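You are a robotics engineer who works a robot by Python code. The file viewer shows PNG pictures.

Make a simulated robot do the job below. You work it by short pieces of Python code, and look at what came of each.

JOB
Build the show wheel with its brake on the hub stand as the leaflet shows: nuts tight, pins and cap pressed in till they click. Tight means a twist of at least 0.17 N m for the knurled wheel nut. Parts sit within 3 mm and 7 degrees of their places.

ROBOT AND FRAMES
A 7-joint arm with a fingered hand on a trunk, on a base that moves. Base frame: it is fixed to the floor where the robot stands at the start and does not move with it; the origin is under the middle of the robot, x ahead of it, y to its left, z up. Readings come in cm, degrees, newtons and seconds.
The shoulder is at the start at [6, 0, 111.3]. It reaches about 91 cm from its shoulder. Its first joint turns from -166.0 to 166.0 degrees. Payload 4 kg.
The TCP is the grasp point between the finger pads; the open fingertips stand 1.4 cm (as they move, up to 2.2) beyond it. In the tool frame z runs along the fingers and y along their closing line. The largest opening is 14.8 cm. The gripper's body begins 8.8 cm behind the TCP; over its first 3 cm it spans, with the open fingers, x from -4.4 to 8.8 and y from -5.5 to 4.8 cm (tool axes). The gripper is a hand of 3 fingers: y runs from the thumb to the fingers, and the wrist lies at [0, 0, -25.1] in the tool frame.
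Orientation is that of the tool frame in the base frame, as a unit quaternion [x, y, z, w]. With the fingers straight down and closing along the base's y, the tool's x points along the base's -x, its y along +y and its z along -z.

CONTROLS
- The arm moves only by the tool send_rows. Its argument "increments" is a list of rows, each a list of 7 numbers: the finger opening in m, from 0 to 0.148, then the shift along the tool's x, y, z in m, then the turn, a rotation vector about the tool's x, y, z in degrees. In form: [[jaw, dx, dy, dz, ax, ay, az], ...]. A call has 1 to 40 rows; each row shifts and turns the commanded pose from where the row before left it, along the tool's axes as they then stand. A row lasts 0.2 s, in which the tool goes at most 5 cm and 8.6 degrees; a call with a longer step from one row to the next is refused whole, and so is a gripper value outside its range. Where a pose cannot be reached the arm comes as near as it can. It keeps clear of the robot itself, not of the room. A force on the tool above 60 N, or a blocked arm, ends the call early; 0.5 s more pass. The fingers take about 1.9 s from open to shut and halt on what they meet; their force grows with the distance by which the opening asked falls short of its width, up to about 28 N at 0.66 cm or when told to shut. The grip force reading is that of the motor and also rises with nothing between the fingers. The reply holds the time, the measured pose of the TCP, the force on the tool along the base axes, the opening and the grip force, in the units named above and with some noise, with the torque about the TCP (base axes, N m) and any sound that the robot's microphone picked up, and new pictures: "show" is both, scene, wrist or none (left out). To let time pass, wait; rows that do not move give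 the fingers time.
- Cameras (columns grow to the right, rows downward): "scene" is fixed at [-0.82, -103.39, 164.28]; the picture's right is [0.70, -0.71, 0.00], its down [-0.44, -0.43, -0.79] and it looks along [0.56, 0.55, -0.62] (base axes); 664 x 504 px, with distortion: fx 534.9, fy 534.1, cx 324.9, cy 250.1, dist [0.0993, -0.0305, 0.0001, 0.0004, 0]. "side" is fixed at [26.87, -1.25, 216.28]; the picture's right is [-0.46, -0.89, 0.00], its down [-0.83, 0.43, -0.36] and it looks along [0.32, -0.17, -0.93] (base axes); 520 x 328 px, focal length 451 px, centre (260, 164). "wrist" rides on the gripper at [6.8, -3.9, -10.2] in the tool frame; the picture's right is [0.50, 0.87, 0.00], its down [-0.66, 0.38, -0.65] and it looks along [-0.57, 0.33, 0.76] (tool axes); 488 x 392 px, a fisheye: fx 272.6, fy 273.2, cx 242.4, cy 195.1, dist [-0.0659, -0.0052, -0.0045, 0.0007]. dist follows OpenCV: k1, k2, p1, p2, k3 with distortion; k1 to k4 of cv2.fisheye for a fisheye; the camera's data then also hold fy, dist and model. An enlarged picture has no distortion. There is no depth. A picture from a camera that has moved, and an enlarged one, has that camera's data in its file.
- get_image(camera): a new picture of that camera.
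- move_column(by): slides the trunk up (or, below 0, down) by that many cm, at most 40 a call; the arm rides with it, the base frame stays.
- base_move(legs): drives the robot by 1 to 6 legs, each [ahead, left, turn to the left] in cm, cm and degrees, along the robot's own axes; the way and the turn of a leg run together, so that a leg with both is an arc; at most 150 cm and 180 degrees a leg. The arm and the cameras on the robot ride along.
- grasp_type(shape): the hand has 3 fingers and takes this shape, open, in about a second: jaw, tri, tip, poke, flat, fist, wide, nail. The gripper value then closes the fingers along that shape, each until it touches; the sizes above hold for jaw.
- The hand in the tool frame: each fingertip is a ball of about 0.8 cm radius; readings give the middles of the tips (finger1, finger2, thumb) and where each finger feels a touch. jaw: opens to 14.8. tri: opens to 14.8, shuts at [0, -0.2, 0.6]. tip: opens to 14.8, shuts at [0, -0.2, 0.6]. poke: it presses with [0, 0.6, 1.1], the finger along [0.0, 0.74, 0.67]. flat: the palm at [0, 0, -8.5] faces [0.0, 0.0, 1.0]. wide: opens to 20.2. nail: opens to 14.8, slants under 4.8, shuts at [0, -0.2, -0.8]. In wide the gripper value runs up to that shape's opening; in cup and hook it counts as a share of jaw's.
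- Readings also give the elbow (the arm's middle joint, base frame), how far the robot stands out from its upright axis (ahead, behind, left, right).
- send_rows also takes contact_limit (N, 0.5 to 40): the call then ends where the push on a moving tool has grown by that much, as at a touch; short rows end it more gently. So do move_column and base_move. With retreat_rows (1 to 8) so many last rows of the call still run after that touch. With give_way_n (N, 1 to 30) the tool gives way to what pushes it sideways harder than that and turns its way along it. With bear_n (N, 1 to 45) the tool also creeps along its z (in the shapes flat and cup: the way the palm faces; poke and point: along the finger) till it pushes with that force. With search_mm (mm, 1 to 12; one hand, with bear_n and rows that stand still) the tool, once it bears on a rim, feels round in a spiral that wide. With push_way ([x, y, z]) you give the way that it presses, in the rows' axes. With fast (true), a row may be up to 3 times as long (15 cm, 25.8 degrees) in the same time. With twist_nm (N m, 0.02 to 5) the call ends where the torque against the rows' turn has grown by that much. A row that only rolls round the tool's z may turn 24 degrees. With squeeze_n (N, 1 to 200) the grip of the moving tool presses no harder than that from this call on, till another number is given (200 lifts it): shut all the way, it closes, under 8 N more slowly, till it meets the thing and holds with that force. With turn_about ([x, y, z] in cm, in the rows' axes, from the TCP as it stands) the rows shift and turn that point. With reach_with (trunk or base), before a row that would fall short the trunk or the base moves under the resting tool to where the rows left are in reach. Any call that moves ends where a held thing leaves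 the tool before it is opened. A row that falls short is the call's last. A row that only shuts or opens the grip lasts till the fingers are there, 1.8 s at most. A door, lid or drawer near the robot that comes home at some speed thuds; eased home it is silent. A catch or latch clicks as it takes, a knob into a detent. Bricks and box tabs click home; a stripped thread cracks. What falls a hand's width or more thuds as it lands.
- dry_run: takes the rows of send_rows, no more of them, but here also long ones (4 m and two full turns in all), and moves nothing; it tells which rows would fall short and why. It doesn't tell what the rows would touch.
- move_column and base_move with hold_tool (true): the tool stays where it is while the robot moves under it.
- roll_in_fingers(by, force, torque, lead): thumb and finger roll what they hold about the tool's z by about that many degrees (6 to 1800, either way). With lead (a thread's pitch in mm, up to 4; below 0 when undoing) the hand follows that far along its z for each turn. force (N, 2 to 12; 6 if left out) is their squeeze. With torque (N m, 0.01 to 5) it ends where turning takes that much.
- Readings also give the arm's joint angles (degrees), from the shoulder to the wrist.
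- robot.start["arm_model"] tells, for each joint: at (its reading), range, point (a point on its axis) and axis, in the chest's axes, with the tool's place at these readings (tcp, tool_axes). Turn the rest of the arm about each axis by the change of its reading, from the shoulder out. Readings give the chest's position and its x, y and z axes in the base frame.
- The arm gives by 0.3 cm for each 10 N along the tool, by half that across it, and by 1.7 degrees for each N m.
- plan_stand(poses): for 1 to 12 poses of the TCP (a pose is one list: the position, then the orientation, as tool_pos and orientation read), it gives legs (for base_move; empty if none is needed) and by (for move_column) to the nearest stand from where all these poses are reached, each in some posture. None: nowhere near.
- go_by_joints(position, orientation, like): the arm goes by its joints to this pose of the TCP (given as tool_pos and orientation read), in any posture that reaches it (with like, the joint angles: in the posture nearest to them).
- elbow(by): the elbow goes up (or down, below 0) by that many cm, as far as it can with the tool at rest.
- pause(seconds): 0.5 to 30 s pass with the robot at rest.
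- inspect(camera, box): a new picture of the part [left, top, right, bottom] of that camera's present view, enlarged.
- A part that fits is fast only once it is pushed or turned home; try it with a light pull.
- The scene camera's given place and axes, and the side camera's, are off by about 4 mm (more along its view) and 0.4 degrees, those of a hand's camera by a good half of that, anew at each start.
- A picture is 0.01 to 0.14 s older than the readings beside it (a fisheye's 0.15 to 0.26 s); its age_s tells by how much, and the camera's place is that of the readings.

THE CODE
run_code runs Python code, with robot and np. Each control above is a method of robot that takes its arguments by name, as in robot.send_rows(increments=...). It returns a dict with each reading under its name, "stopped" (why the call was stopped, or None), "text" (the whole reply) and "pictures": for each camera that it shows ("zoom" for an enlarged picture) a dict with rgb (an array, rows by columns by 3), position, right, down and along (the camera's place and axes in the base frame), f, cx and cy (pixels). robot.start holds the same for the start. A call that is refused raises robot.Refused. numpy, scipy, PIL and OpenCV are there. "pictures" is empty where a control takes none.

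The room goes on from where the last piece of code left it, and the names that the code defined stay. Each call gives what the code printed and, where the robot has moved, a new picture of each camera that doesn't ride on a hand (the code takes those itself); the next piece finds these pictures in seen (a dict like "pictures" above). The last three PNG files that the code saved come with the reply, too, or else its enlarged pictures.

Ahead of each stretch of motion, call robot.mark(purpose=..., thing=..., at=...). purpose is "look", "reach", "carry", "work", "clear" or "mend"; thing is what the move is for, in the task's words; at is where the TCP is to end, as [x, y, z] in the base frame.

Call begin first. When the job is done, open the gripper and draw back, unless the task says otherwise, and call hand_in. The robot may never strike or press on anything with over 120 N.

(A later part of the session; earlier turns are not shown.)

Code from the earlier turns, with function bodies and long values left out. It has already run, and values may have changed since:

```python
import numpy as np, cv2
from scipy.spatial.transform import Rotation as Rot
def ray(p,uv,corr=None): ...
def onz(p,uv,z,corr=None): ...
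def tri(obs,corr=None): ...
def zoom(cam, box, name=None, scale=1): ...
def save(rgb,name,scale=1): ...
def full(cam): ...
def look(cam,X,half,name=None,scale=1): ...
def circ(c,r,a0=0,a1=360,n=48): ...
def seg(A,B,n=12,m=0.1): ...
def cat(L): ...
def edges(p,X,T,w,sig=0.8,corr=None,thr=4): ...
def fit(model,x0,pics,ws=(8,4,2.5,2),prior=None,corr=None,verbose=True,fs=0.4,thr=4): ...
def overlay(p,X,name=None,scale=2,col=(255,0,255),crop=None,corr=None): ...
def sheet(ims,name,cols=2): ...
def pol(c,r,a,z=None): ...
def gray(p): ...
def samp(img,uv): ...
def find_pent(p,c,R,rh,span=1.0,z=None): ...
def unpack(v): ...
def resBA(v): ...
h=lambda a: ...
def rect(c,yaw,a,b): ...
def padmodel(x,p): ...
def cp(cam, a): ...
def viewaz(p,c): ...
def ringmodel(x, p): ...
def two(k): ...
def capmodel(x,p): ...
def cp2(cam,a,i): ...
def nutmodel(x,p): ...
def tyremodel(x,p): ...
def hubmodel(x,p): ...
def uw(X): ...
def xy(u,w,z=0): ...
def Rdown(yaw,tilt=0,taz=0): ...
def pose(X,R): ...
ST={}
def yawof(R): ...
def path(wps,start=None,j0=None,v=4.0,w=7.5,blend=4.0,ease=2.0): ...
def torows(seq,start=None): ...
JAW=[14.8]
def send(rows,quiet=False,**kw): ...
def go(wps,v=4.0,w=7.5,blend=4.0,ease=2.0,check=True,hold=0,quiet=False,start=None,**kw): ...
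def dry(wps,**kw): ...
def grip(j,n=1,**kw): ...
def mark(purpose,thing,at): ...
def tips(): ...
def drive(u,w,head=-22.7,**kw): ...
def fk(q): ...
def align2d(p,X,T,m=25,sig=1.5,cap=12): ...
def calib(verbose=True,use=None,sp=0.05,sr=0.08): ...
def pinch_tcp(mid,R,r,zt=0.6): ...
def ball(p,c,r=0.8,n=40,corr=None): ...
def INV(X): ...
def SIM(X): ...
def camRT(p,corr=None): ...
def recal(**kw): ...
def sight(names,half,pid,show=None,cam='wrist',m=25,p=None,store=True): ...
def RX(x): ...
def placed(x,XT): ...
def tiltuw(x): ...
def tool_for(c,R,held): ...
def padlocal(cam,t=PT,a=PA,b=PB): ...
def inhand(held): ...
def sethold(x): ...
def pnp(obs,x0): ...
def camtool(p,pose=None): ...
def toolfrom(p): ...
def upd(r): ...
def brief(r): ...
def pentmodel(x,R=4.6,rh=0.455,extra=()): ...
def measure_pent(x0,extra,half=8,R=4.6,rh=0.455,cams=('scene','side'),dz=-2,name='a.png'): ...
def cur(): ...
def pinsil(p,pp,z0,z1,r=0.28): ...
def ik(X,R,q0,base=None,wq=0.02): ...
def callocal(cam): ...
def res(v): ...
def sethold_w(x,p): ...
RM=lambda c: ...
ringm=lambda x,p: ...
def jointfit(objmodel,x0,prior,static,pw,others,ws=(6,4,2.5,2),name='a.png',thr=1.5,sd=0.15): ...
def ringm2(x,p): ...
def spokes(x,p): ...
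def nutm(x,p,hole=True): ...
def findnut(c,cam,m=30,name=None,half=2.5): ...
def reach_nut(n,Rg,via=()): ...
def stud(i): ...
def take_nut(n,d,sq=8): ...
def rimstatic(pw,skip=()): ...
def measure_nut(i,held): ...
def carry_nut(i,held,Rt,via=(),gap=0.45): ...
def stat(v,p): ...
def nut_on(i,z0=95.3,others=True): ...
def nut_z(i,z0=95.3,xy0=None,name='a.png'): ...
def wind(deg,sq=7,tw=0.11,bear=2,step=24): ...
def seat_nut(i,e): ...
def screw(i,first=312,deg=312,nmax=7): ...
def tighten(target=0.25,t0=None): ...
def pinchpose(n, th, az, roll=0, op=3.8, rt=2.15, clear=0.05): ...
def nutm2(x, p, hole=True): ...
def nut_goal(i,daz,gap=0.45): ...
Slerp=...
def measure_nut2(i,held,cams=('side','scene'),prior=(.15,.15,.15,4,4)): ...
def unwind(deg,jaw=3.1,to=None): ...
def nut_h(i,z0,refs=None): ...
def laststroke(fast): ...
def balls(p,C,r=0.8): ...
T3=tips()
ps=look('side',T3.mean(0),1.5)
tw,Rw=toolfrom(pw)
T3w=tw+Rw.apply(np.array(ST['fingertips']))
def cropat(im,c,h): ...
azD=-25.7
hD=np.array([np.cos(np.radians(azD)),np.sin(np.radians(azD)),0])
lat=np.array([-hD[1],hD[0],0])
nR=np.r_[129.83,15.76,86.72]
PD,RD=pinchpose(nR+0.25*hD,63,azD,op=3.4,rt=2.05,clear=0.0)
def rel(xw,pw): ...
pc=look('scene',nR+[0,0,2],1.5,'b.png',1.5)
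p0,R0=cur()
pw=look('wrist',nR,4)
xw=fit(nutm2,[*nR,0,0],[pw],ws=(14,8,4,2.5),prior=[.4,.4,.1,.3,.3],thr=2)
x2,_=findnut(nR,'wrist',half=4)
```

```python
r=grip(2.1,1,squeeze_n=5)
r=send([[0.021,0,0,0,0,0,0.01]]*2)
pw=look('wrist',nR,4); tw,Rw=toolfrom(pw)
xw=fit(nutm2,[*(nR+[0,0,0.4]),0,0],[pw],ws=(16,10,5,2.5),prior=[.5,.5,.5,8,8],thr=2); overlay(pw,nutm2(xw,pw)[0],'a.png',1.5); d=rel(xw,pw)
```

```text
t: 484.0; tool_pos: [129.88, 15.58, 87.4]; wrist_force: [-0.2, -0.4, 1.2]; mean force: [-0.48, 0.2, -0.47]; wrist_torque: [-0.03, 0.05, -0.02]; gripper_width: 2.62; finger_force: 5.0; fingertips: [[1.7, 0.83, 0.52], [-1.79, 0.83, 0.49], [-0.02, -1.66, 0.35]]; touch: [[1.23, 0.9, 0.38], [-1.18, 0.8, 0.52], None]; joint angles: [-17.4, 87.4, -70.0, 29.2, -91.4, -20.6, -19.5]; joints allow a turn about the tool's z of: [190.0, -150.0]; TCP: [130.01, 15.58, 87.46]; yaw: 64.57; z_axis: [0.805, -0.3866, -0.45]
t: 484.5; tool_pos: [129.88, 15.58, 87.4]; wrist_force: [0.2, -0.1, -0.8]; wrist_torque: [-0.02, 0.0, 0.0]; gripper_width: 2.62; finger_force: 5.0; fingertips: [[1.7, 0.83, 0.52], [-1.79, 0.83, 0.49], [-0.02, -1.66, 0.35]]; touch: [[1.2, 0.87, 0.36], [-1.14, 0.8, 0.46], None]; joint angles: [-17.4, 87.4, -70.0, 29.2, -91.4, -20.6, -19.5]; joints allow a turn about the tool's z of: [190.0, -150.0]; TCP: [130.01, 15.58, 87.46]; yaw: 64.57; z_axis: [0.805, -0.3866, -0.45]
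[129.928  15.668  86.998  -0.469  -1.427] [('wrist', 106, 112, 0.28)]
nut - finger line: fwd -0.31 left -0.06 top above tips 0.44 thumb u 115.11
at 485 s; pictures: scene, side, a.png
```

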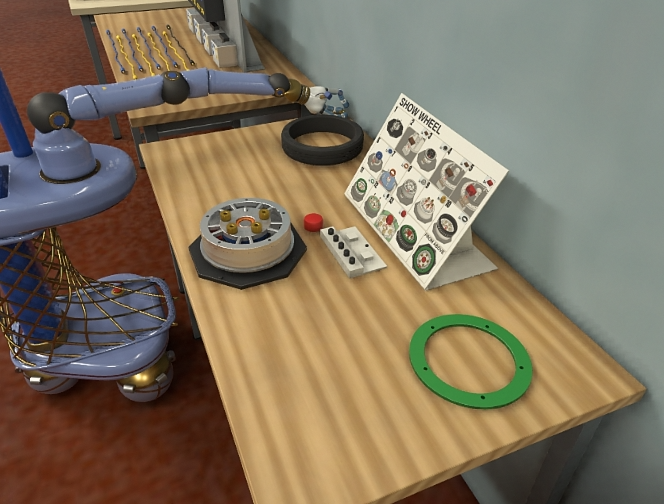

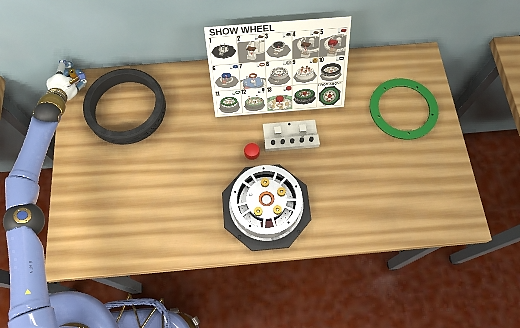

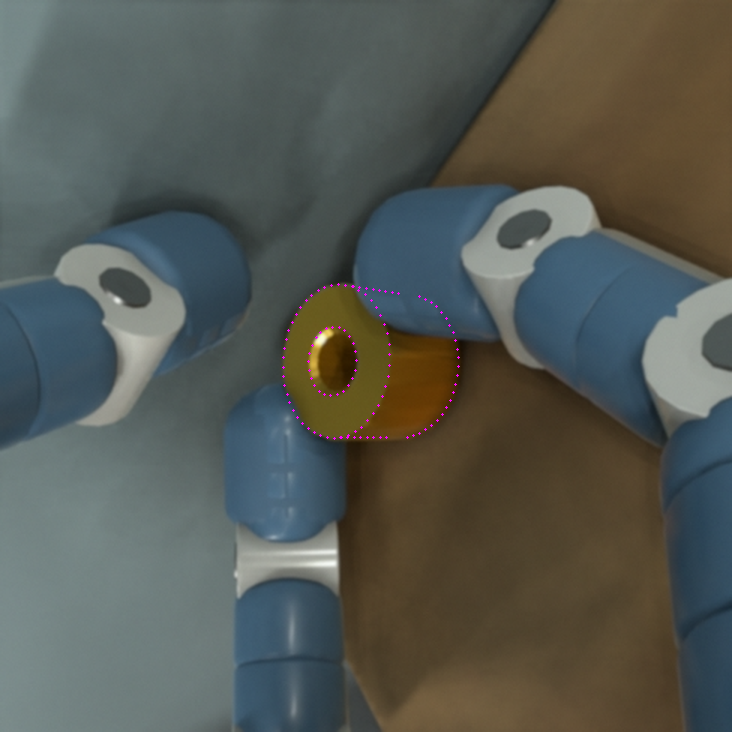

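```python
held=sethold_w([*xw[:3],0,xw[3],xw[4]],pw); print(held[0])
mark('carry','wheel nut',stud(1)+[0,0,2])
p0,R0=cur()
r=go([(p0-0.3*hD+[0,0,0.5],R0),(p0-1.0*hD+[0,0,1.5],R0)],v=0.8,quiet=True)
r=robot.move_column(by=10); upd(r); brief(r)
p0,R0=cur()
R1=Rot.from_euler('z',-32,degrees=True)*R0
r=go([(xy(88,56,100),Rot.from_euler('z',-12,degrees=True)*R0),(xy(70,40,101),R1)],v=3.0,blend=6,hold=2)
pw=look('wrist',cur()[0],3); x0=inhand(held); xw=fit(nutm2,[*x0[:3],x0[4],x0[5]],[pw],ws=(10,5,2.5),prior=[.3,.3,.3,8,8],thr=2); overlay(pw,nutm2(xw,pw)[0],'a.png',1.5)
print(sethold_w([*xw[:3],0,xw[3],xw[4]],pw)[0],x0)
```

```text
[0.018 0.578 0.033]
t: 487.7; tool_pos: [129.31, 15.94, 98.8]; wrist_force: [-1.1, -0.1, 0.6]; wrist_torque: [0.01, 0.0, 0.02]; gripper_width: 2.62; finger_force: 5.5; fingertips: [[1.68, 0.82, 0.49], [-1.79, 0.83, 0.49], [-0.02, -1.66, 0.35]]; touch: [[1.21, 0.94, 0.39], [-1.18, 0.8, 0.45], None]; joint angles: [-21.2, 83.6, -66.3, 38.1, -84.9, -20.3, -31.3]; TCP: [129.27, 15.94, 98.84]; yaw: 64.59; z_axis: [0.8049, -0.3856, -0.4511]
t: 492.2; tool_pos: [79.93, 9.88, 101.08]; wrist_force: [0.7, -0.3, -0.5]; mean force: [0.09, 0.01, -0.48]; wrist_torque: [0.03, 0.03, 0.01]; gripper_width: 2.61; finger_force: 5.4; fingertips: [[1.68, 0.82, 0.49], [-1.79, 0.83, 0.49], [-0.02, -1.66, 0.35]]; touch: [[1.19, 0.94, 0.45], [-1.18, 0.77, 0.62], None]; joint angles: [-52.1, 70.9, -85.3, 145.5, -27.3, -52.3, -93.3]; joints allow a turn about the tool's z of: [360.0, -120.0]; TCP: [79.94, 9.9, 101.16]; yaw: 32.88; z_axis: [0.479, -0.755, -0.4478]
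[ 79.752  10.107 100.756  -1.701  -0.873] [('wrist', 104, 112, 0.38)]
[ 0.071  0.556 -0.011] [ 79.802  10.086 100.632 -31.877  -1.332  -0.959]
at 492 s; pictures: scene, side, a.png
```

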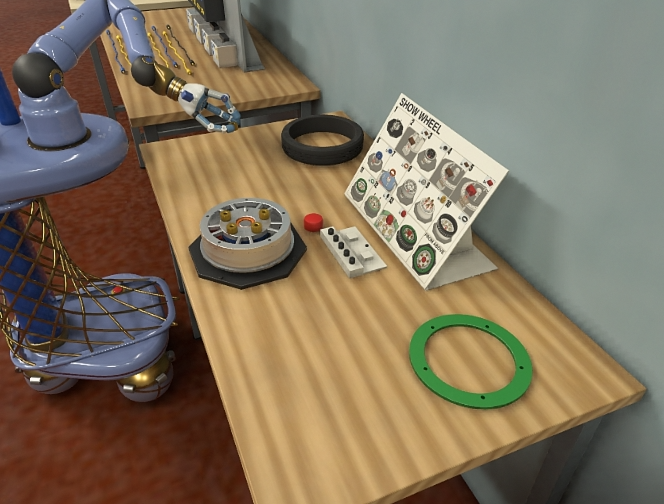

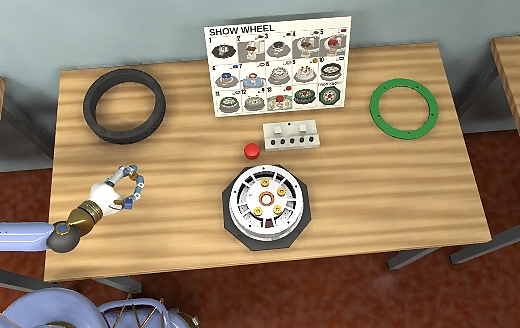

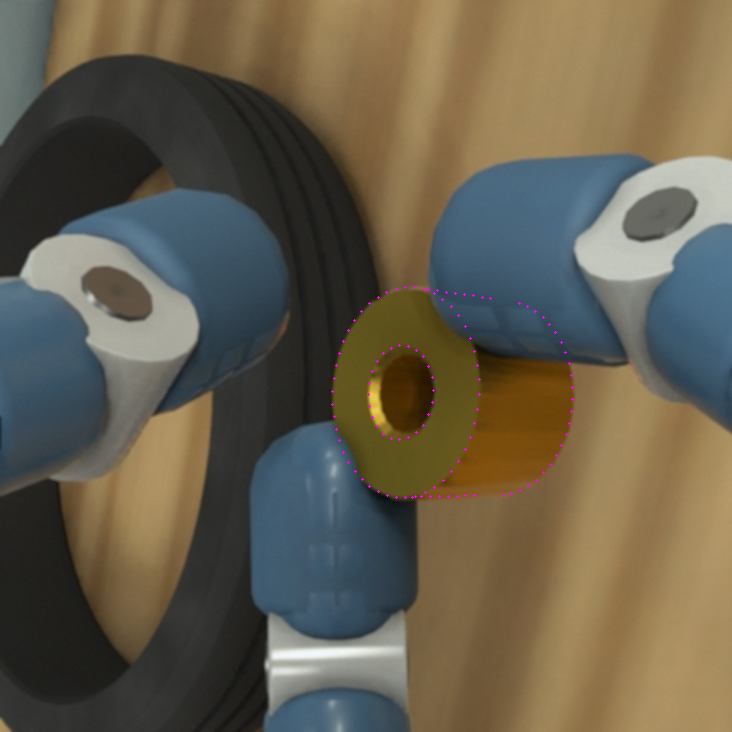

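```python
print(ST['elbow'],uw(ST['elbow']))
r=drive(20.9,41)
P,R=nut_goal(1,-77,gap=0.5); p0,R0=cur(); print(uw(p0),uw(P))
wps=[(P+[0,0,3.0]-1.5*np.r_[R.apply([0,0,1])[:2],0],R),(P+[0,0,1.3],R),(P,R)]
r=go(wps,v=2.6,blend=2,hold=3)
x,e=measure_nut2(1,held,cams=('side','scene'))
```

```text
[77.21, 58.44, 122.34] [48.677 83.709]
t: 499.8; tool_pos: [72.97, -8.94, 101.14]; wrist_force: [0.0, -0.2, -0.5]; wrist_torque: [-0.01, 0.0, -0.05]; gripper_width: 2.61; finger_force: 5.1; fingertips: [[1.68, 0.82, 0.49], [-1.79, 0.83, 0.49], [-0.02, -1.66, 0.35]]; touch: [[1.06, 0.89, 0.36], [-1.27, 0.86, 0.6], None]; joint angles: [-52.1, 71.0, -85.3, 145.5, -27.3, -52.3, -93.3]; TCP: [73.04, -9.03, 101.19]; yaw: 32.6; z_axis: [0.4759, -0.7569, -0.4478]
base u,w [20.97 40.85] chest [35.11, 29.46, 111.5]
[70.867 19.856] [63.631  8.332]
t: 502.5; tool_pos: [61.86, -16.92, 96.96]; wrist_force: [0.0, -0.1, -1.1]; mean force: [0.02, -0.13, -0.51]; wrist_torque: [0.02, -0.04, 0.01]; gripper_width: 2.61; finger_force: 5.1; fingertips: [[1.68, 0.82, 0.49], [-1.79, 0.83, 0.49], [-0.02, -1.66, 0.35]]; touch: [[1.16, 0.86, 0.49], [-1.23, 0.69, 0.56], None]; joint angles: [-40.5, 68.1, -72.8, 130.4, -25.6, -4.5, -73.6]; joints allow a turn about the tool's z of: [360.0, -170.0]; TCP: [61.8, -16.85, 96.99]; yaw: -12.01; z_axis: [-0.1938, -0.861, -0.4702]
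[ 61.95  -16.814  96.379  -2.049   0.515  -0.087   0.169  -0.08 ] [('wrist', 224, 262, 0.73), ('side', 105, 112, 0.4), ('scene', 109, 112, 0.66)]
by hand [-0.12  0.01  0.37] bottom - stud [-0.015 -0.245  0.282]
at 503 s; pictures: scene, side, a.png
```

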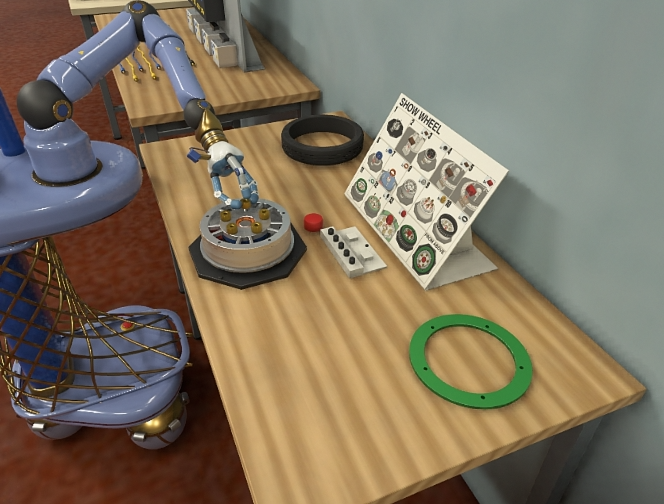

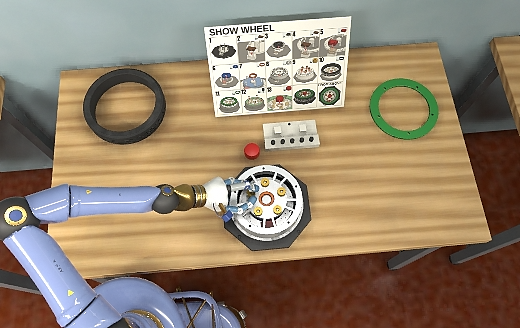

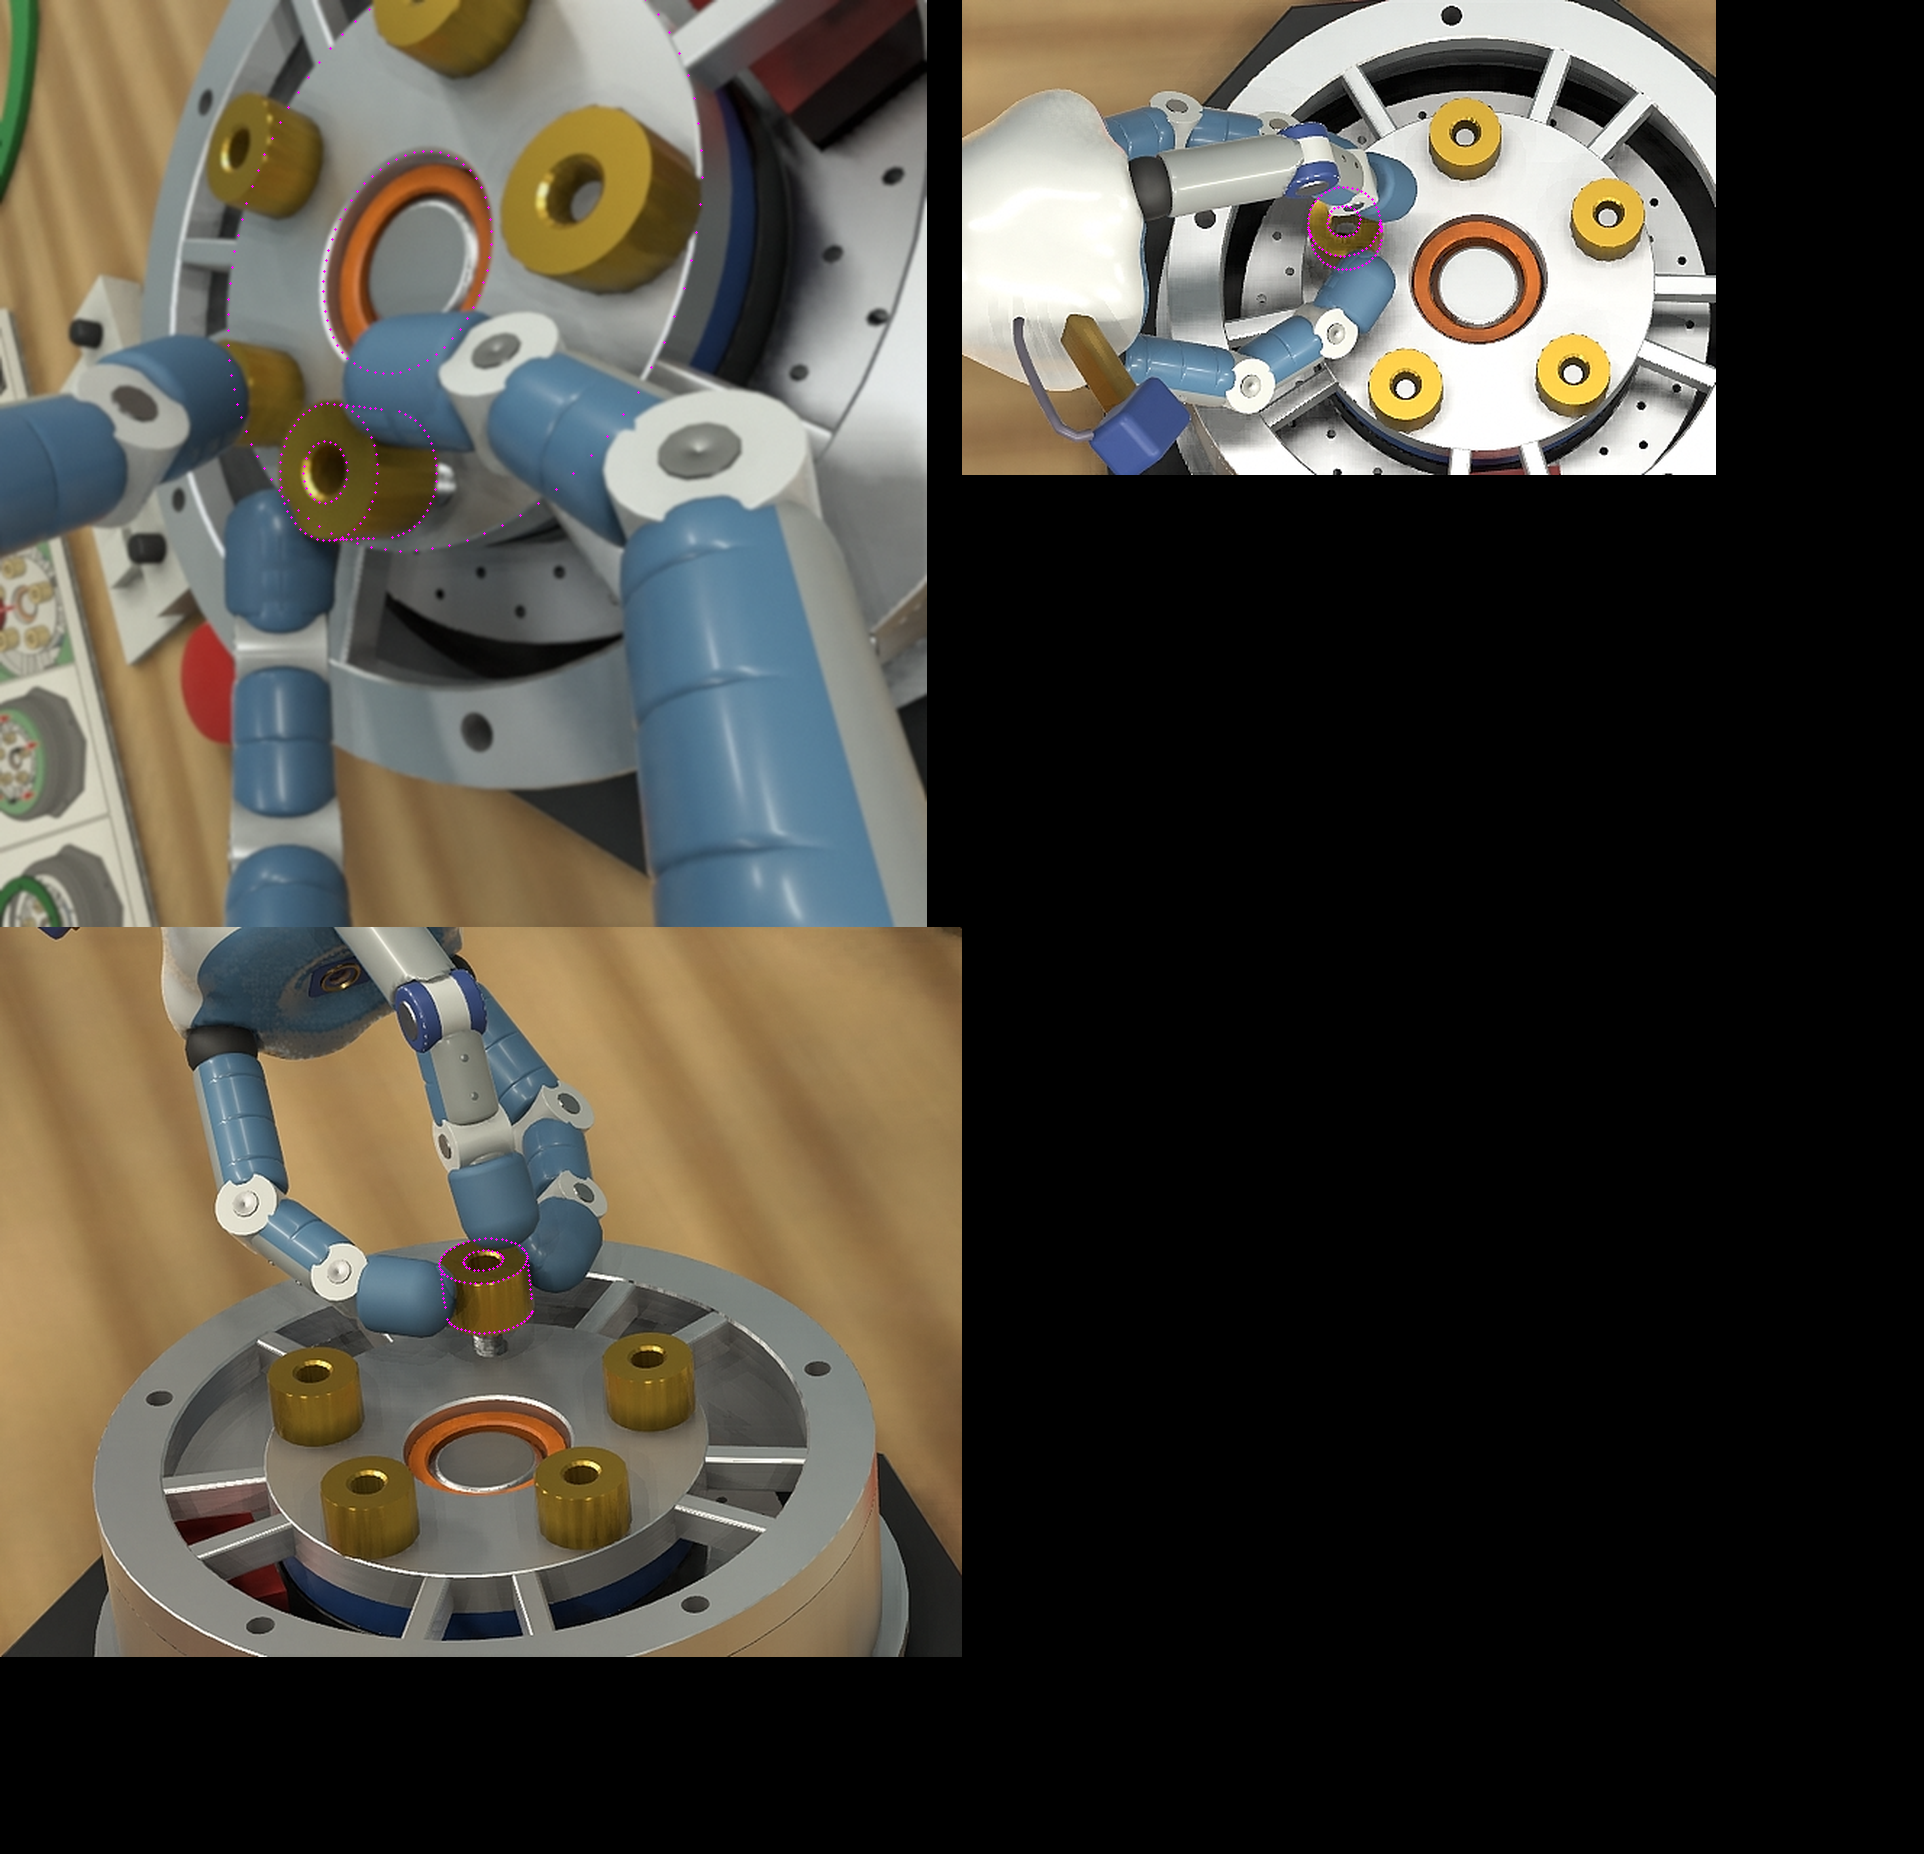

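```python
p0,R0=cur()
r=go([(p0+[0.03,0.23,-0.08],R0)],v=0.4,hold=2,quiet=True)
x,e=measure_nut2(1,held,cams=('side','scene'))
if np.linalg.norm(e[:2])<0.2:
    p0,R0=cur(); s=np.r_[-e[:2]*0.8,0]
    r=go([(p0+s+[0,0,-min(0.1,e[2])],R0),(p0+s+[0,0,-e[2]-0.48],R0)],v=0.2,blend=0.1,hold=2,contact_limit=2.5)
    x,e=measure_nut2(1,held,cams=('side','scene'),prior=(.3,.3,.3,4,4))
```

```text
[ 62.036 -16.534  96.381  -2.088   0.411   0.236   0.052  -0.168] [('wrist', 215, 262, 0.64), ('side', 104, 112, 0.49), ('scene', 109, 112, 0.58)]
by hand [0.15 0.29 0.29] bottom - stud [0.074 0.035 0.284]
t: 505.4; tool_pos: [61.87, -16.69, 96.28]; wrist_force: [-0.6, -0.2, -1.1]; mean force: [-0.91, -0.52, -0.26]; wrist_torque: [0.0, 0.0, 0.01]; gripper_width: 2.61; finger_force: 4.7; fingertips: [[1.68, 0.82, 0.49], [-1.79, 0.83, 0.49], [-0.02, -1.66, 0.35]]; touch: [[1.07, 0.95, 0.38], [-1.12, 0.69, 0.64], None]; joint angles: [-40.8, 69.2, -72.1, 130.5, -25.0, -4.8, -72.9]; joints allow a turn about the tool's z of: [360.0, -170.0]; TCP: [61.9, -16.64, 96.3]; yaw: -12.16; z_axis: [-0.1941, -0.8606, -0.4708]
[ 62.015 -16.565  95.728  -4.758   1.724   0.019   0.093  -0.074] [('wrist', 218, 262, 0.58), ('side', 102, 112, 0.54), ('scene', 109, 112, 0.61)]
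by hand [-0.01  0.22 -0.32] bottom - stud [ 0.017 -0.07  -0.365]
at 505 s; pictures: scene, side, a.png
```

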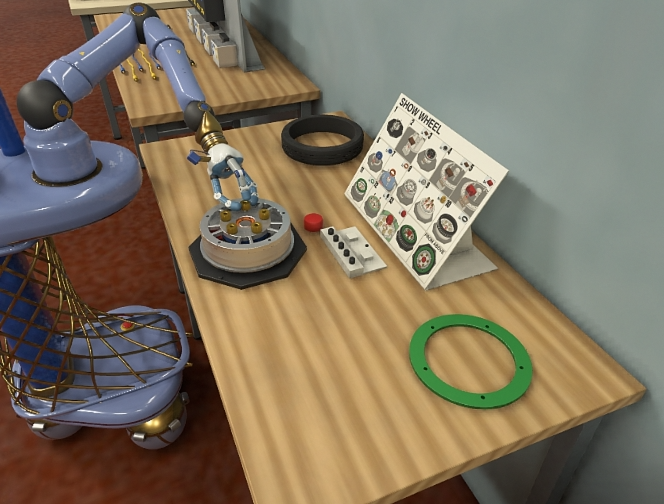

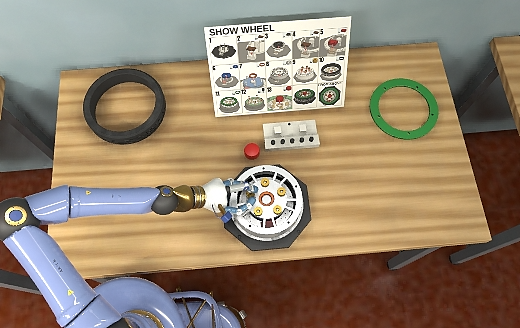

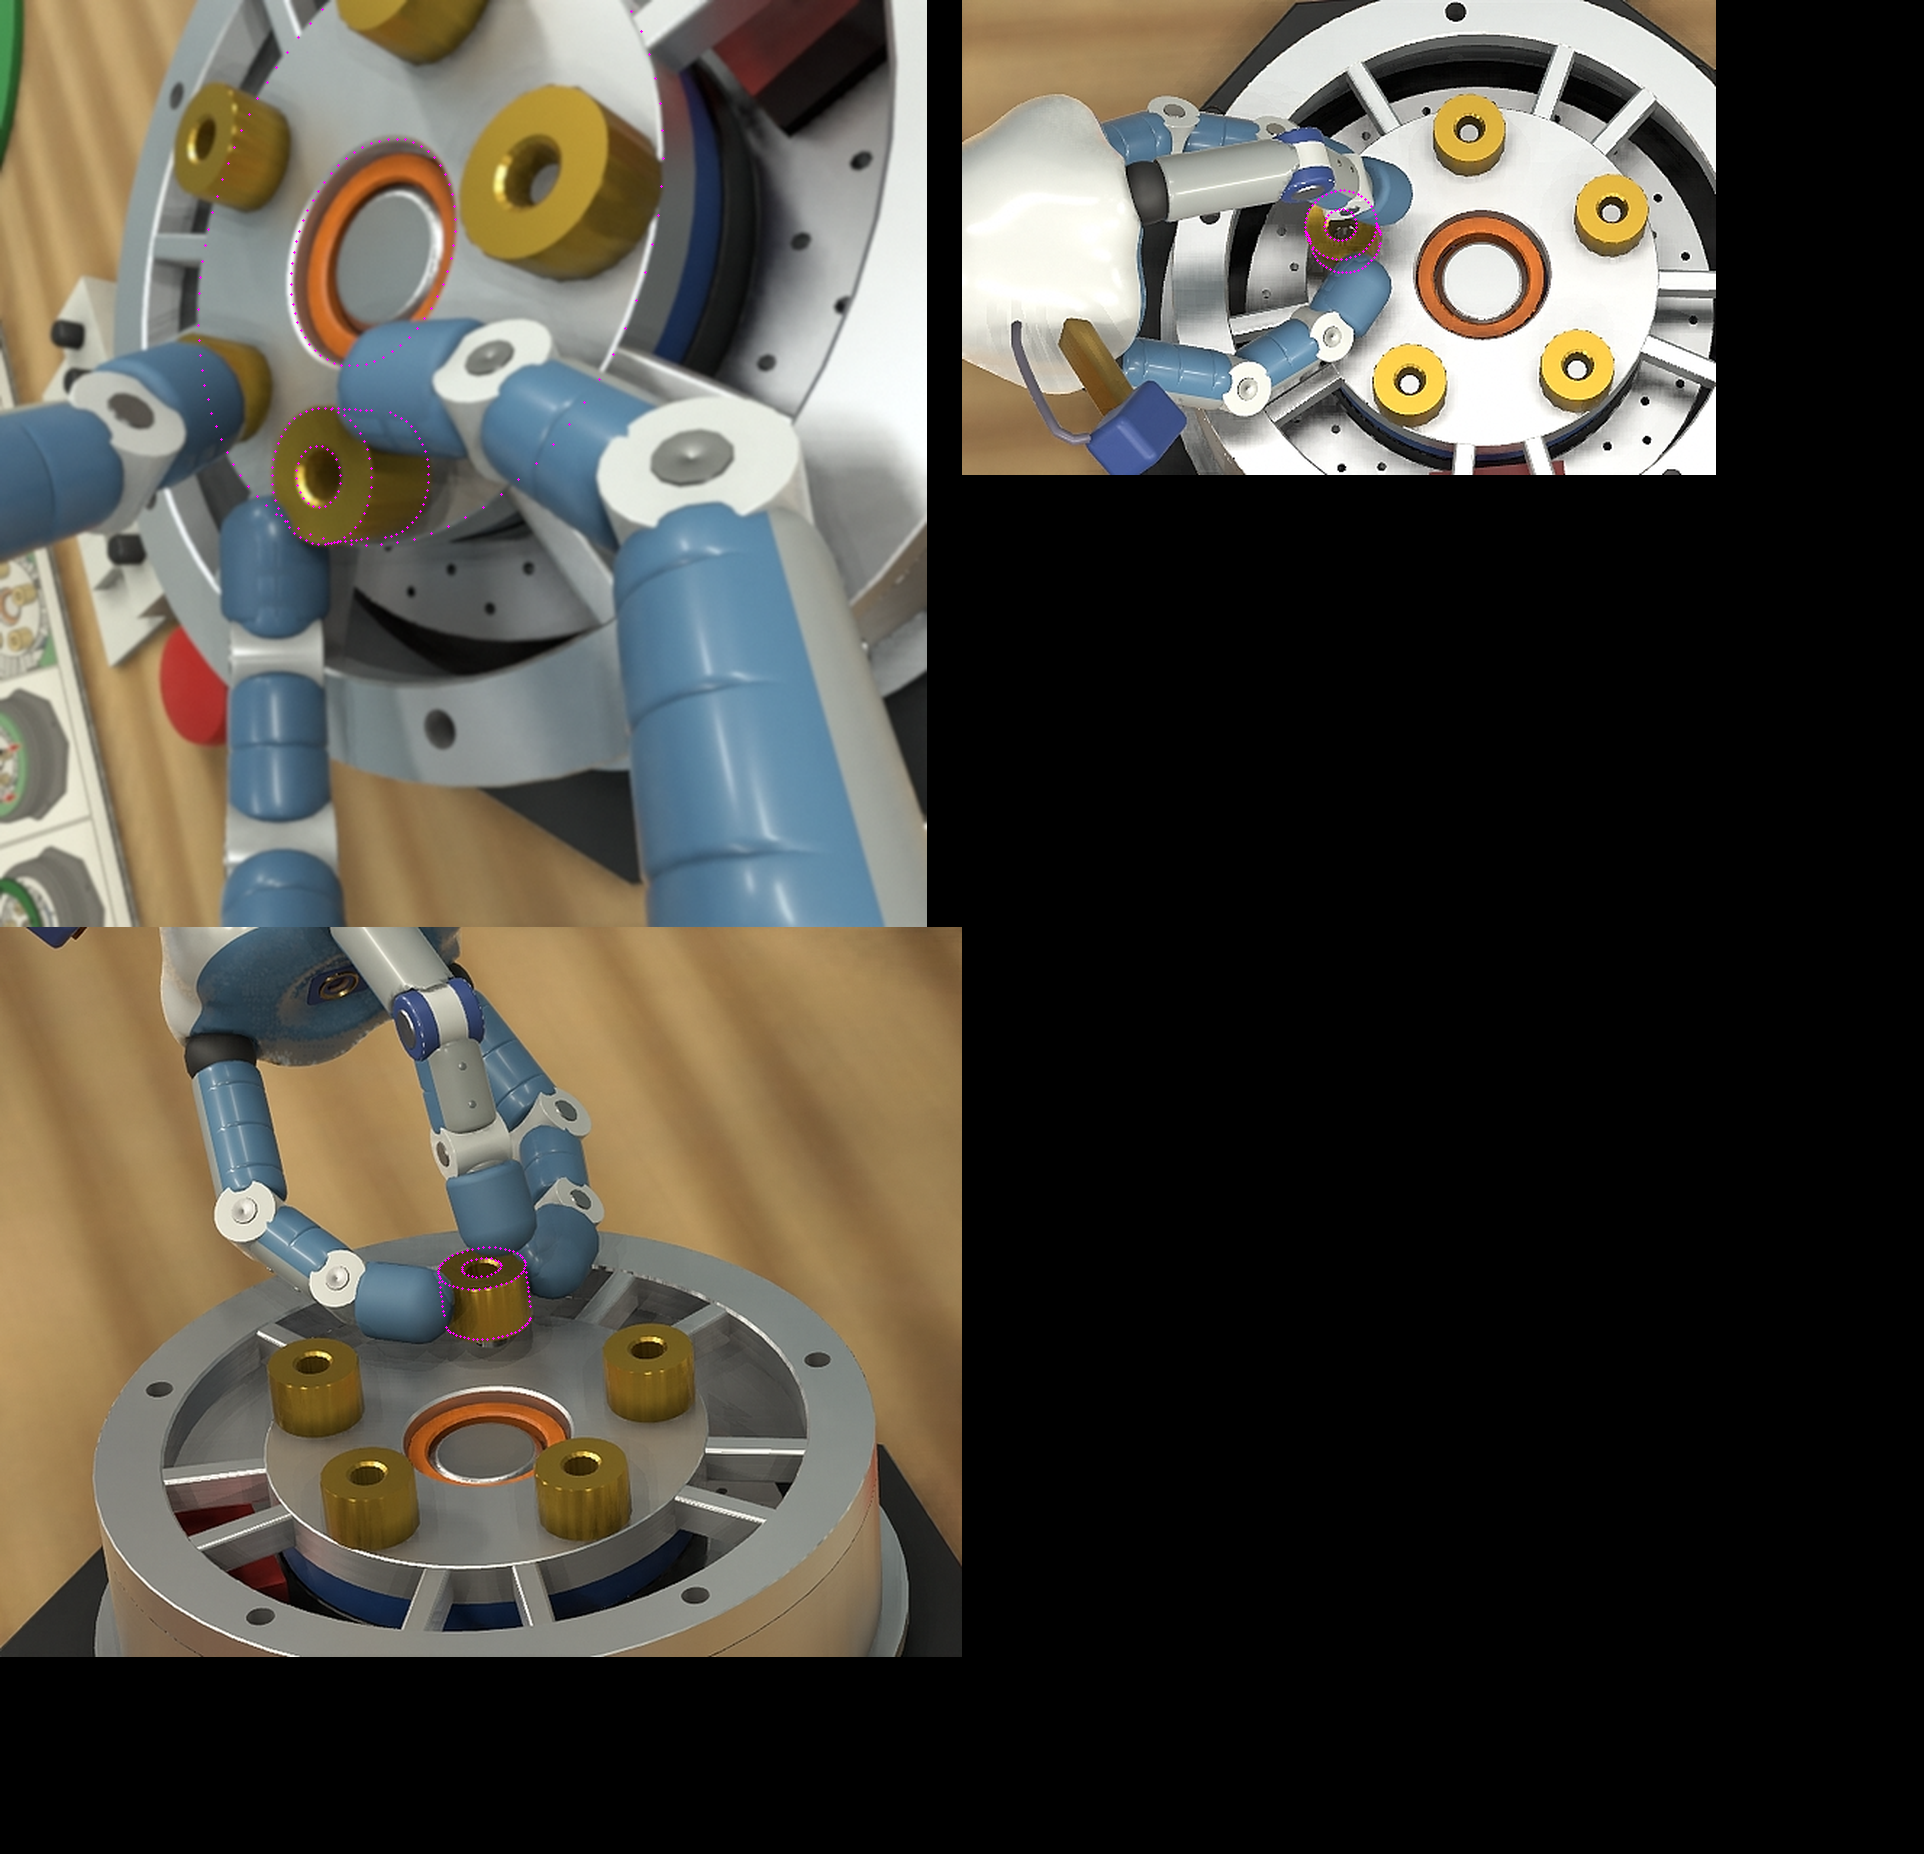

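```python
def simpath(wps,n=10,q=None,start=None):
    q=np.array(ST['joint angles']) if q is None else q
    pts=[cur() if start is None else start]+wps; out=[]
    for (a,Ra),(b,Rb) in zip([p[:2] for p in pts[:-1]],[p[:2] for p in pts[1:]]):
        for s in np.linspace(0,1,n+1)[1:]:
            q,err,el=ik(a+(b-a)*s,Slerp([0,1],Rot.concatenate([Ra,Rb]))(s),q); out.append((q,err))
    return out
ax=np.r_[stud(1)[:2],95.6]
o=simpath([(ax,Rdown(-8))],n=24)
for q,e in o[:6]+o[6::4]: print(q,e)
```

```text
[-39.   65.3 -71.2 129.9 -26.9  -4.  -74.4] 0.0
[-37.2  61.2 -70.1 129.5 -28.9  -3.  -76. ] 0.0
[-35.2  56.9 -68.7 128.9 -30.8  -1.8 -77.6] 0.0
[-32.9  52.7 -66.9 128.3 -32.6  -0.2 -79.4] 0.0
[-30.3  48.4 -64.6 127.5 -34.2   1.7 -81.3] 0.0
[-27.1  44.1 -61.6 126.7 -35.5   3.8 -83.4] 0.0
[-23.4  40.1 -58.  125.7 -36.3   6.2 -85.9] 0.0
[  -2.9   28.3  -37.8  120.8  -31.8   16.5 -101.3] 0.0
[  16.7   25.3  -19.8  114.5  -18.2   26.  -121.2] 0.0
[  29.3   27.1   -9.9  107.    -6.5   36.6 -136.5] 0.0
[  37.2   31.2   -4.7   98.5    1.2   48.4 -146.3] 0.0
at 505 s; pictures: none, as the robot has not moved
```

```python
p0,R0=cur()
r=go([(p0+[0,0,-0.15],R0)],v=0.2,quiet=True); print(r['wrist_force'])
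mark('reach','wheel nut',ax)
r=send([[0.034,0,0,0,0,0,0]],quiet=True); JAW[0]=3.4; print(r['wrist_force'],np.round(tips(),2))
x=nut_z(1,95.6)
p0,R0=cur()
r=go([(p0+[0,0,0.2],R0),(ax+[0,0.08,0],Rdown(-6),3.2)],v=0.4,w=6,blend=0.1,hold=2,contact_limit=8); print(r['joint angles'])
z,dd=nut_h(1,95.6)
```

```text
[-0.4, -1.4, -0.2]
[0.3, 0.1, 0.5] [[ 59.77 -16.03  94.77]
 [ 64.02 -16.94  94.7 ]
 [ 61.5  -18.25  98.11]]
nut top [ 61.969 -16.626  95.619] gap 0.542
t: 510.5; tool_pos: [61.9, -16.67, 95.58]; wrist_force: [-0.4, 0.4, 0.3]; mean force: [-0.08, -0.24, -0.15]; wrist_torque: [0.0, -0.01, 0.0]; gripper_width: 3.25; finger_force: 0.1; fingertips: [[2.15, 1.33, 0.61], [-2.08, 1.21, 0.6], [0.0, -2.36, 0.64]]; joint angles: [42.2, 32.2, 0.9, 96.4, -0.6, 51.5, -147.7]; joints allow a turn about the tool's z of: [360.0, -70.0]; TCP: [61.91, -16.63, 95.53]; yaw: -5.98; z_axis: [-0.0005, -0.0007, -1.0]
[42.2, 32.2, 0.9, 96.4, -0.6, 51.5, -147.7]
[95.633 -0.074 -0.059 -0.089 -0.225] [('wrist', 416, 710, 0.6)]
   gap 0.548 nut-TCP [-0.03 -0.1   0.07]
at 511 s; pictures: scene, side, a.png
```

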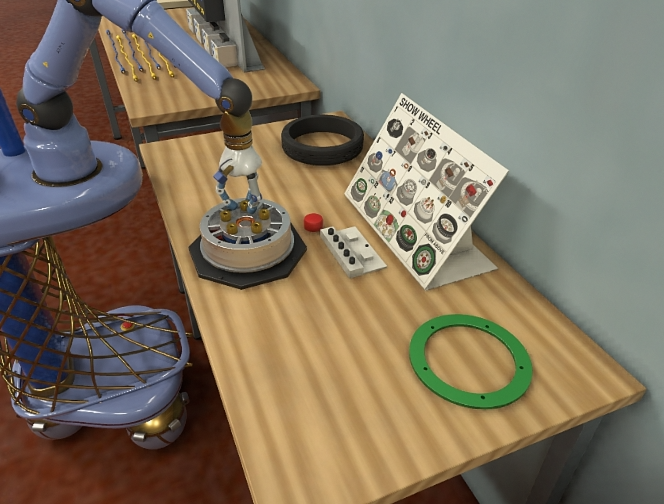

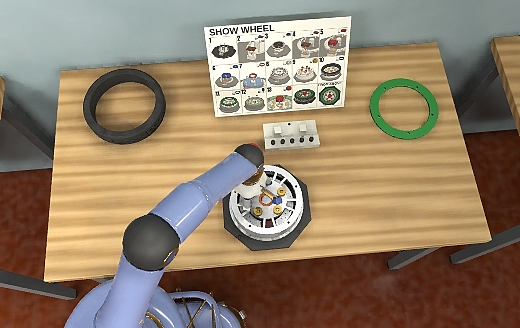

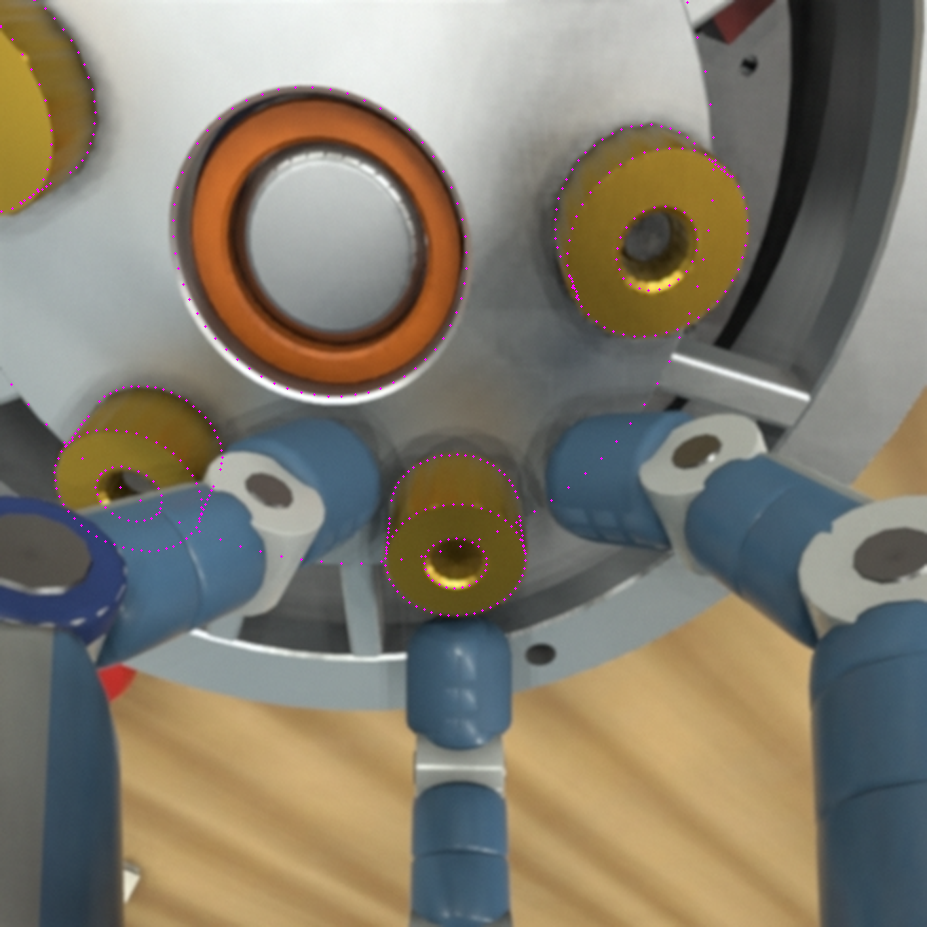

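```python
mark('work','wheel nut',np.r_[stud(1)[:2],95.1]); last=95.62; axy=cur()[0][:2]+dd[:2]*0.6
for k in range(4):
    r=wind(312,tw=0.1,bear=1.5)
    if r['stopped']: break
    r=unwind(312,to=[*axy,95.5-0.08*k])
    x=nut_z(1,last-0.1,name=None); print('   TCP',cur()[0].round(2))
    if x[2]>last-0.03: print('no progress'); break
    last=x[2]
z,dd=nut_h(1,last)
```

```text
t 515.0 pos [61.89, -16.57, 95.31] F [-0.6, -0.2, 2.6] T [-0.02, 0.04, 0.05] j7 128.7 turned 312 None
nut top [ 61.952 -16.627  95.517] gap 0.441
   TCP [ 61.99 -16.74  95.63]
t 524.1 pos [62.02, -16.65, 95.32] F [2.1, -0.6, 1.4] T [-0.02, -0.05, 0.07] j7 130.4 turned 312 None
nut top [ 61.951 -16.626  95.409] gap 0.333
   TCP [ 61.69 -16.73  95.58]
t 532.8 pos [61.85, -16.75, 95.29] F [1.9, -0.8, 2.6] T [-0.03, -0.04, 0.05] j7 132.2 turned 313 None
nut top [ 61.952 -16.627  95.303] gap 0.227
   TCP [ 61.98 -16.65  95.3 ]
t 542.1 pos [61.95, -16.7, 95.13] F [0.6, 0.0, 1.2] T [0.01, 0.01, 0.07] j7 132.9 turned 312 None
nut top [ 61.951 -16.626  95.193] gap 0.117
   TCP [ 61.8  -16.88  95.2 ]
[95.242  0.032 -0.101 -0.123 -0.793] [('wrist', 285, 710, 0.72)]
   gap 0.157 nut-TCP [ 0.14  0.24 -0.18]
at 546 s; pictures: scene, side, a.png
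```

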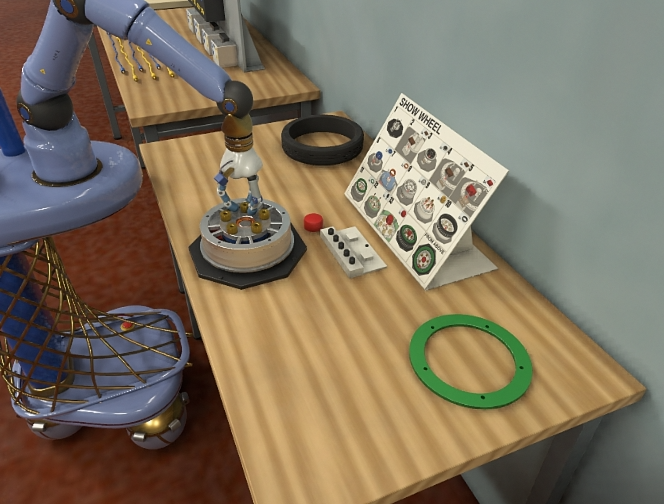

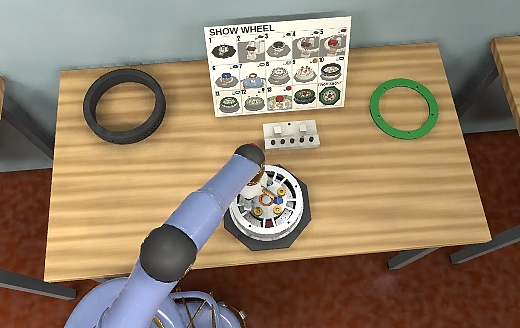

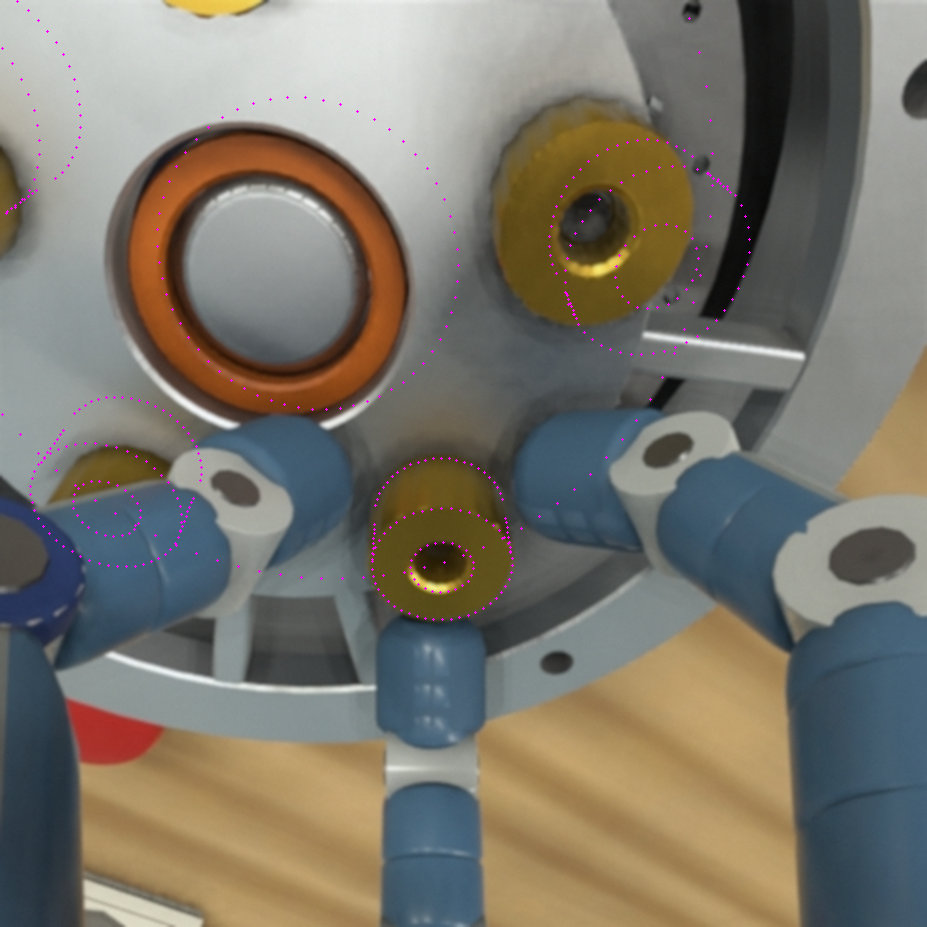

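```python
p0,R0=cur()
r=go([(np.r_[axy+[0.02,0.02],95.22],R0*Rot.from_euler('z',-16,degrees=True),3.1)],v=0.4,w=8.2,quiet=True); print(r['tool_pos'],r['joint angles'])
r=laststroke(216)
if r['stopped']:
    y0=yawof(cur()[1]); t0=r['wrist_torque'][2]
    r=send([[0]*7]+[[0,0,0,0,0,0,2.5]]*8,twist_nm=max(0.05,0.25-t0),squeeze_n=22); print(y0-yawof(cur()[1]))
```

```text
[62.0, -16.55, 95.52] [56.6, 34.2, 20.8, 96.0, -14.6, 52.8, -152.5]
[[1.47, 0.92, 0.63], [-1.43, 0.66, 0.62], [-0.05, -1.7, 0.54]] [1.3, -0.1, -0.2] [0.07, 0.0, 0.03]
turned 301 [62.0, -16.36, 95.15] F [-1.4, 0.0, 1.2] T [-0.02, 0.04, 0.16] [[1.77, 0.7, 0.6], [-1.1, 1.01, 0.44], [-0.01, -1.62, 0.45]] j7 111.4 stopped in row 20: the torque grew by the amount asked; the commanded pose is now the measured one
stopped: stopped in row 4: the torque grew by the amount asked; the commanded pose is now the measured one; t: 554.8; tool_pos: [62.01, -16.38, 95.14]; wrist_force: [0.1, 0.2, 1.1]; wrist_torque: [-0.02, 0.01, 0.21]; gripper_width: 1.97; finger_force: 22.1; fingertips: [[1.77, 0.8, 0.7], [-1.11, 0.8, 0.54], [0.01, -1.56, 0.56]]; touch: [[1.3, 0.59, 0.55], [-0.68, 0.67, 0.58], [0.25, -1.07, 0.55]]; joint angles: [7.5, 41.9, -48.1, 96.8, 35.6, 58.0, 115.0]; joints allow a turn about the tool's z of: [70.0, -360.0]; stopped in row 4: the torque grew by the amount asked; the commanded pose is now the measured one; TCP: [62.07, -16.41, 95.07]; yaw: 64.44; z_axis: [-0.0044, -0.0007, -1.0]
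3.868263108697903
at 555 s; pictures: scene, side
```

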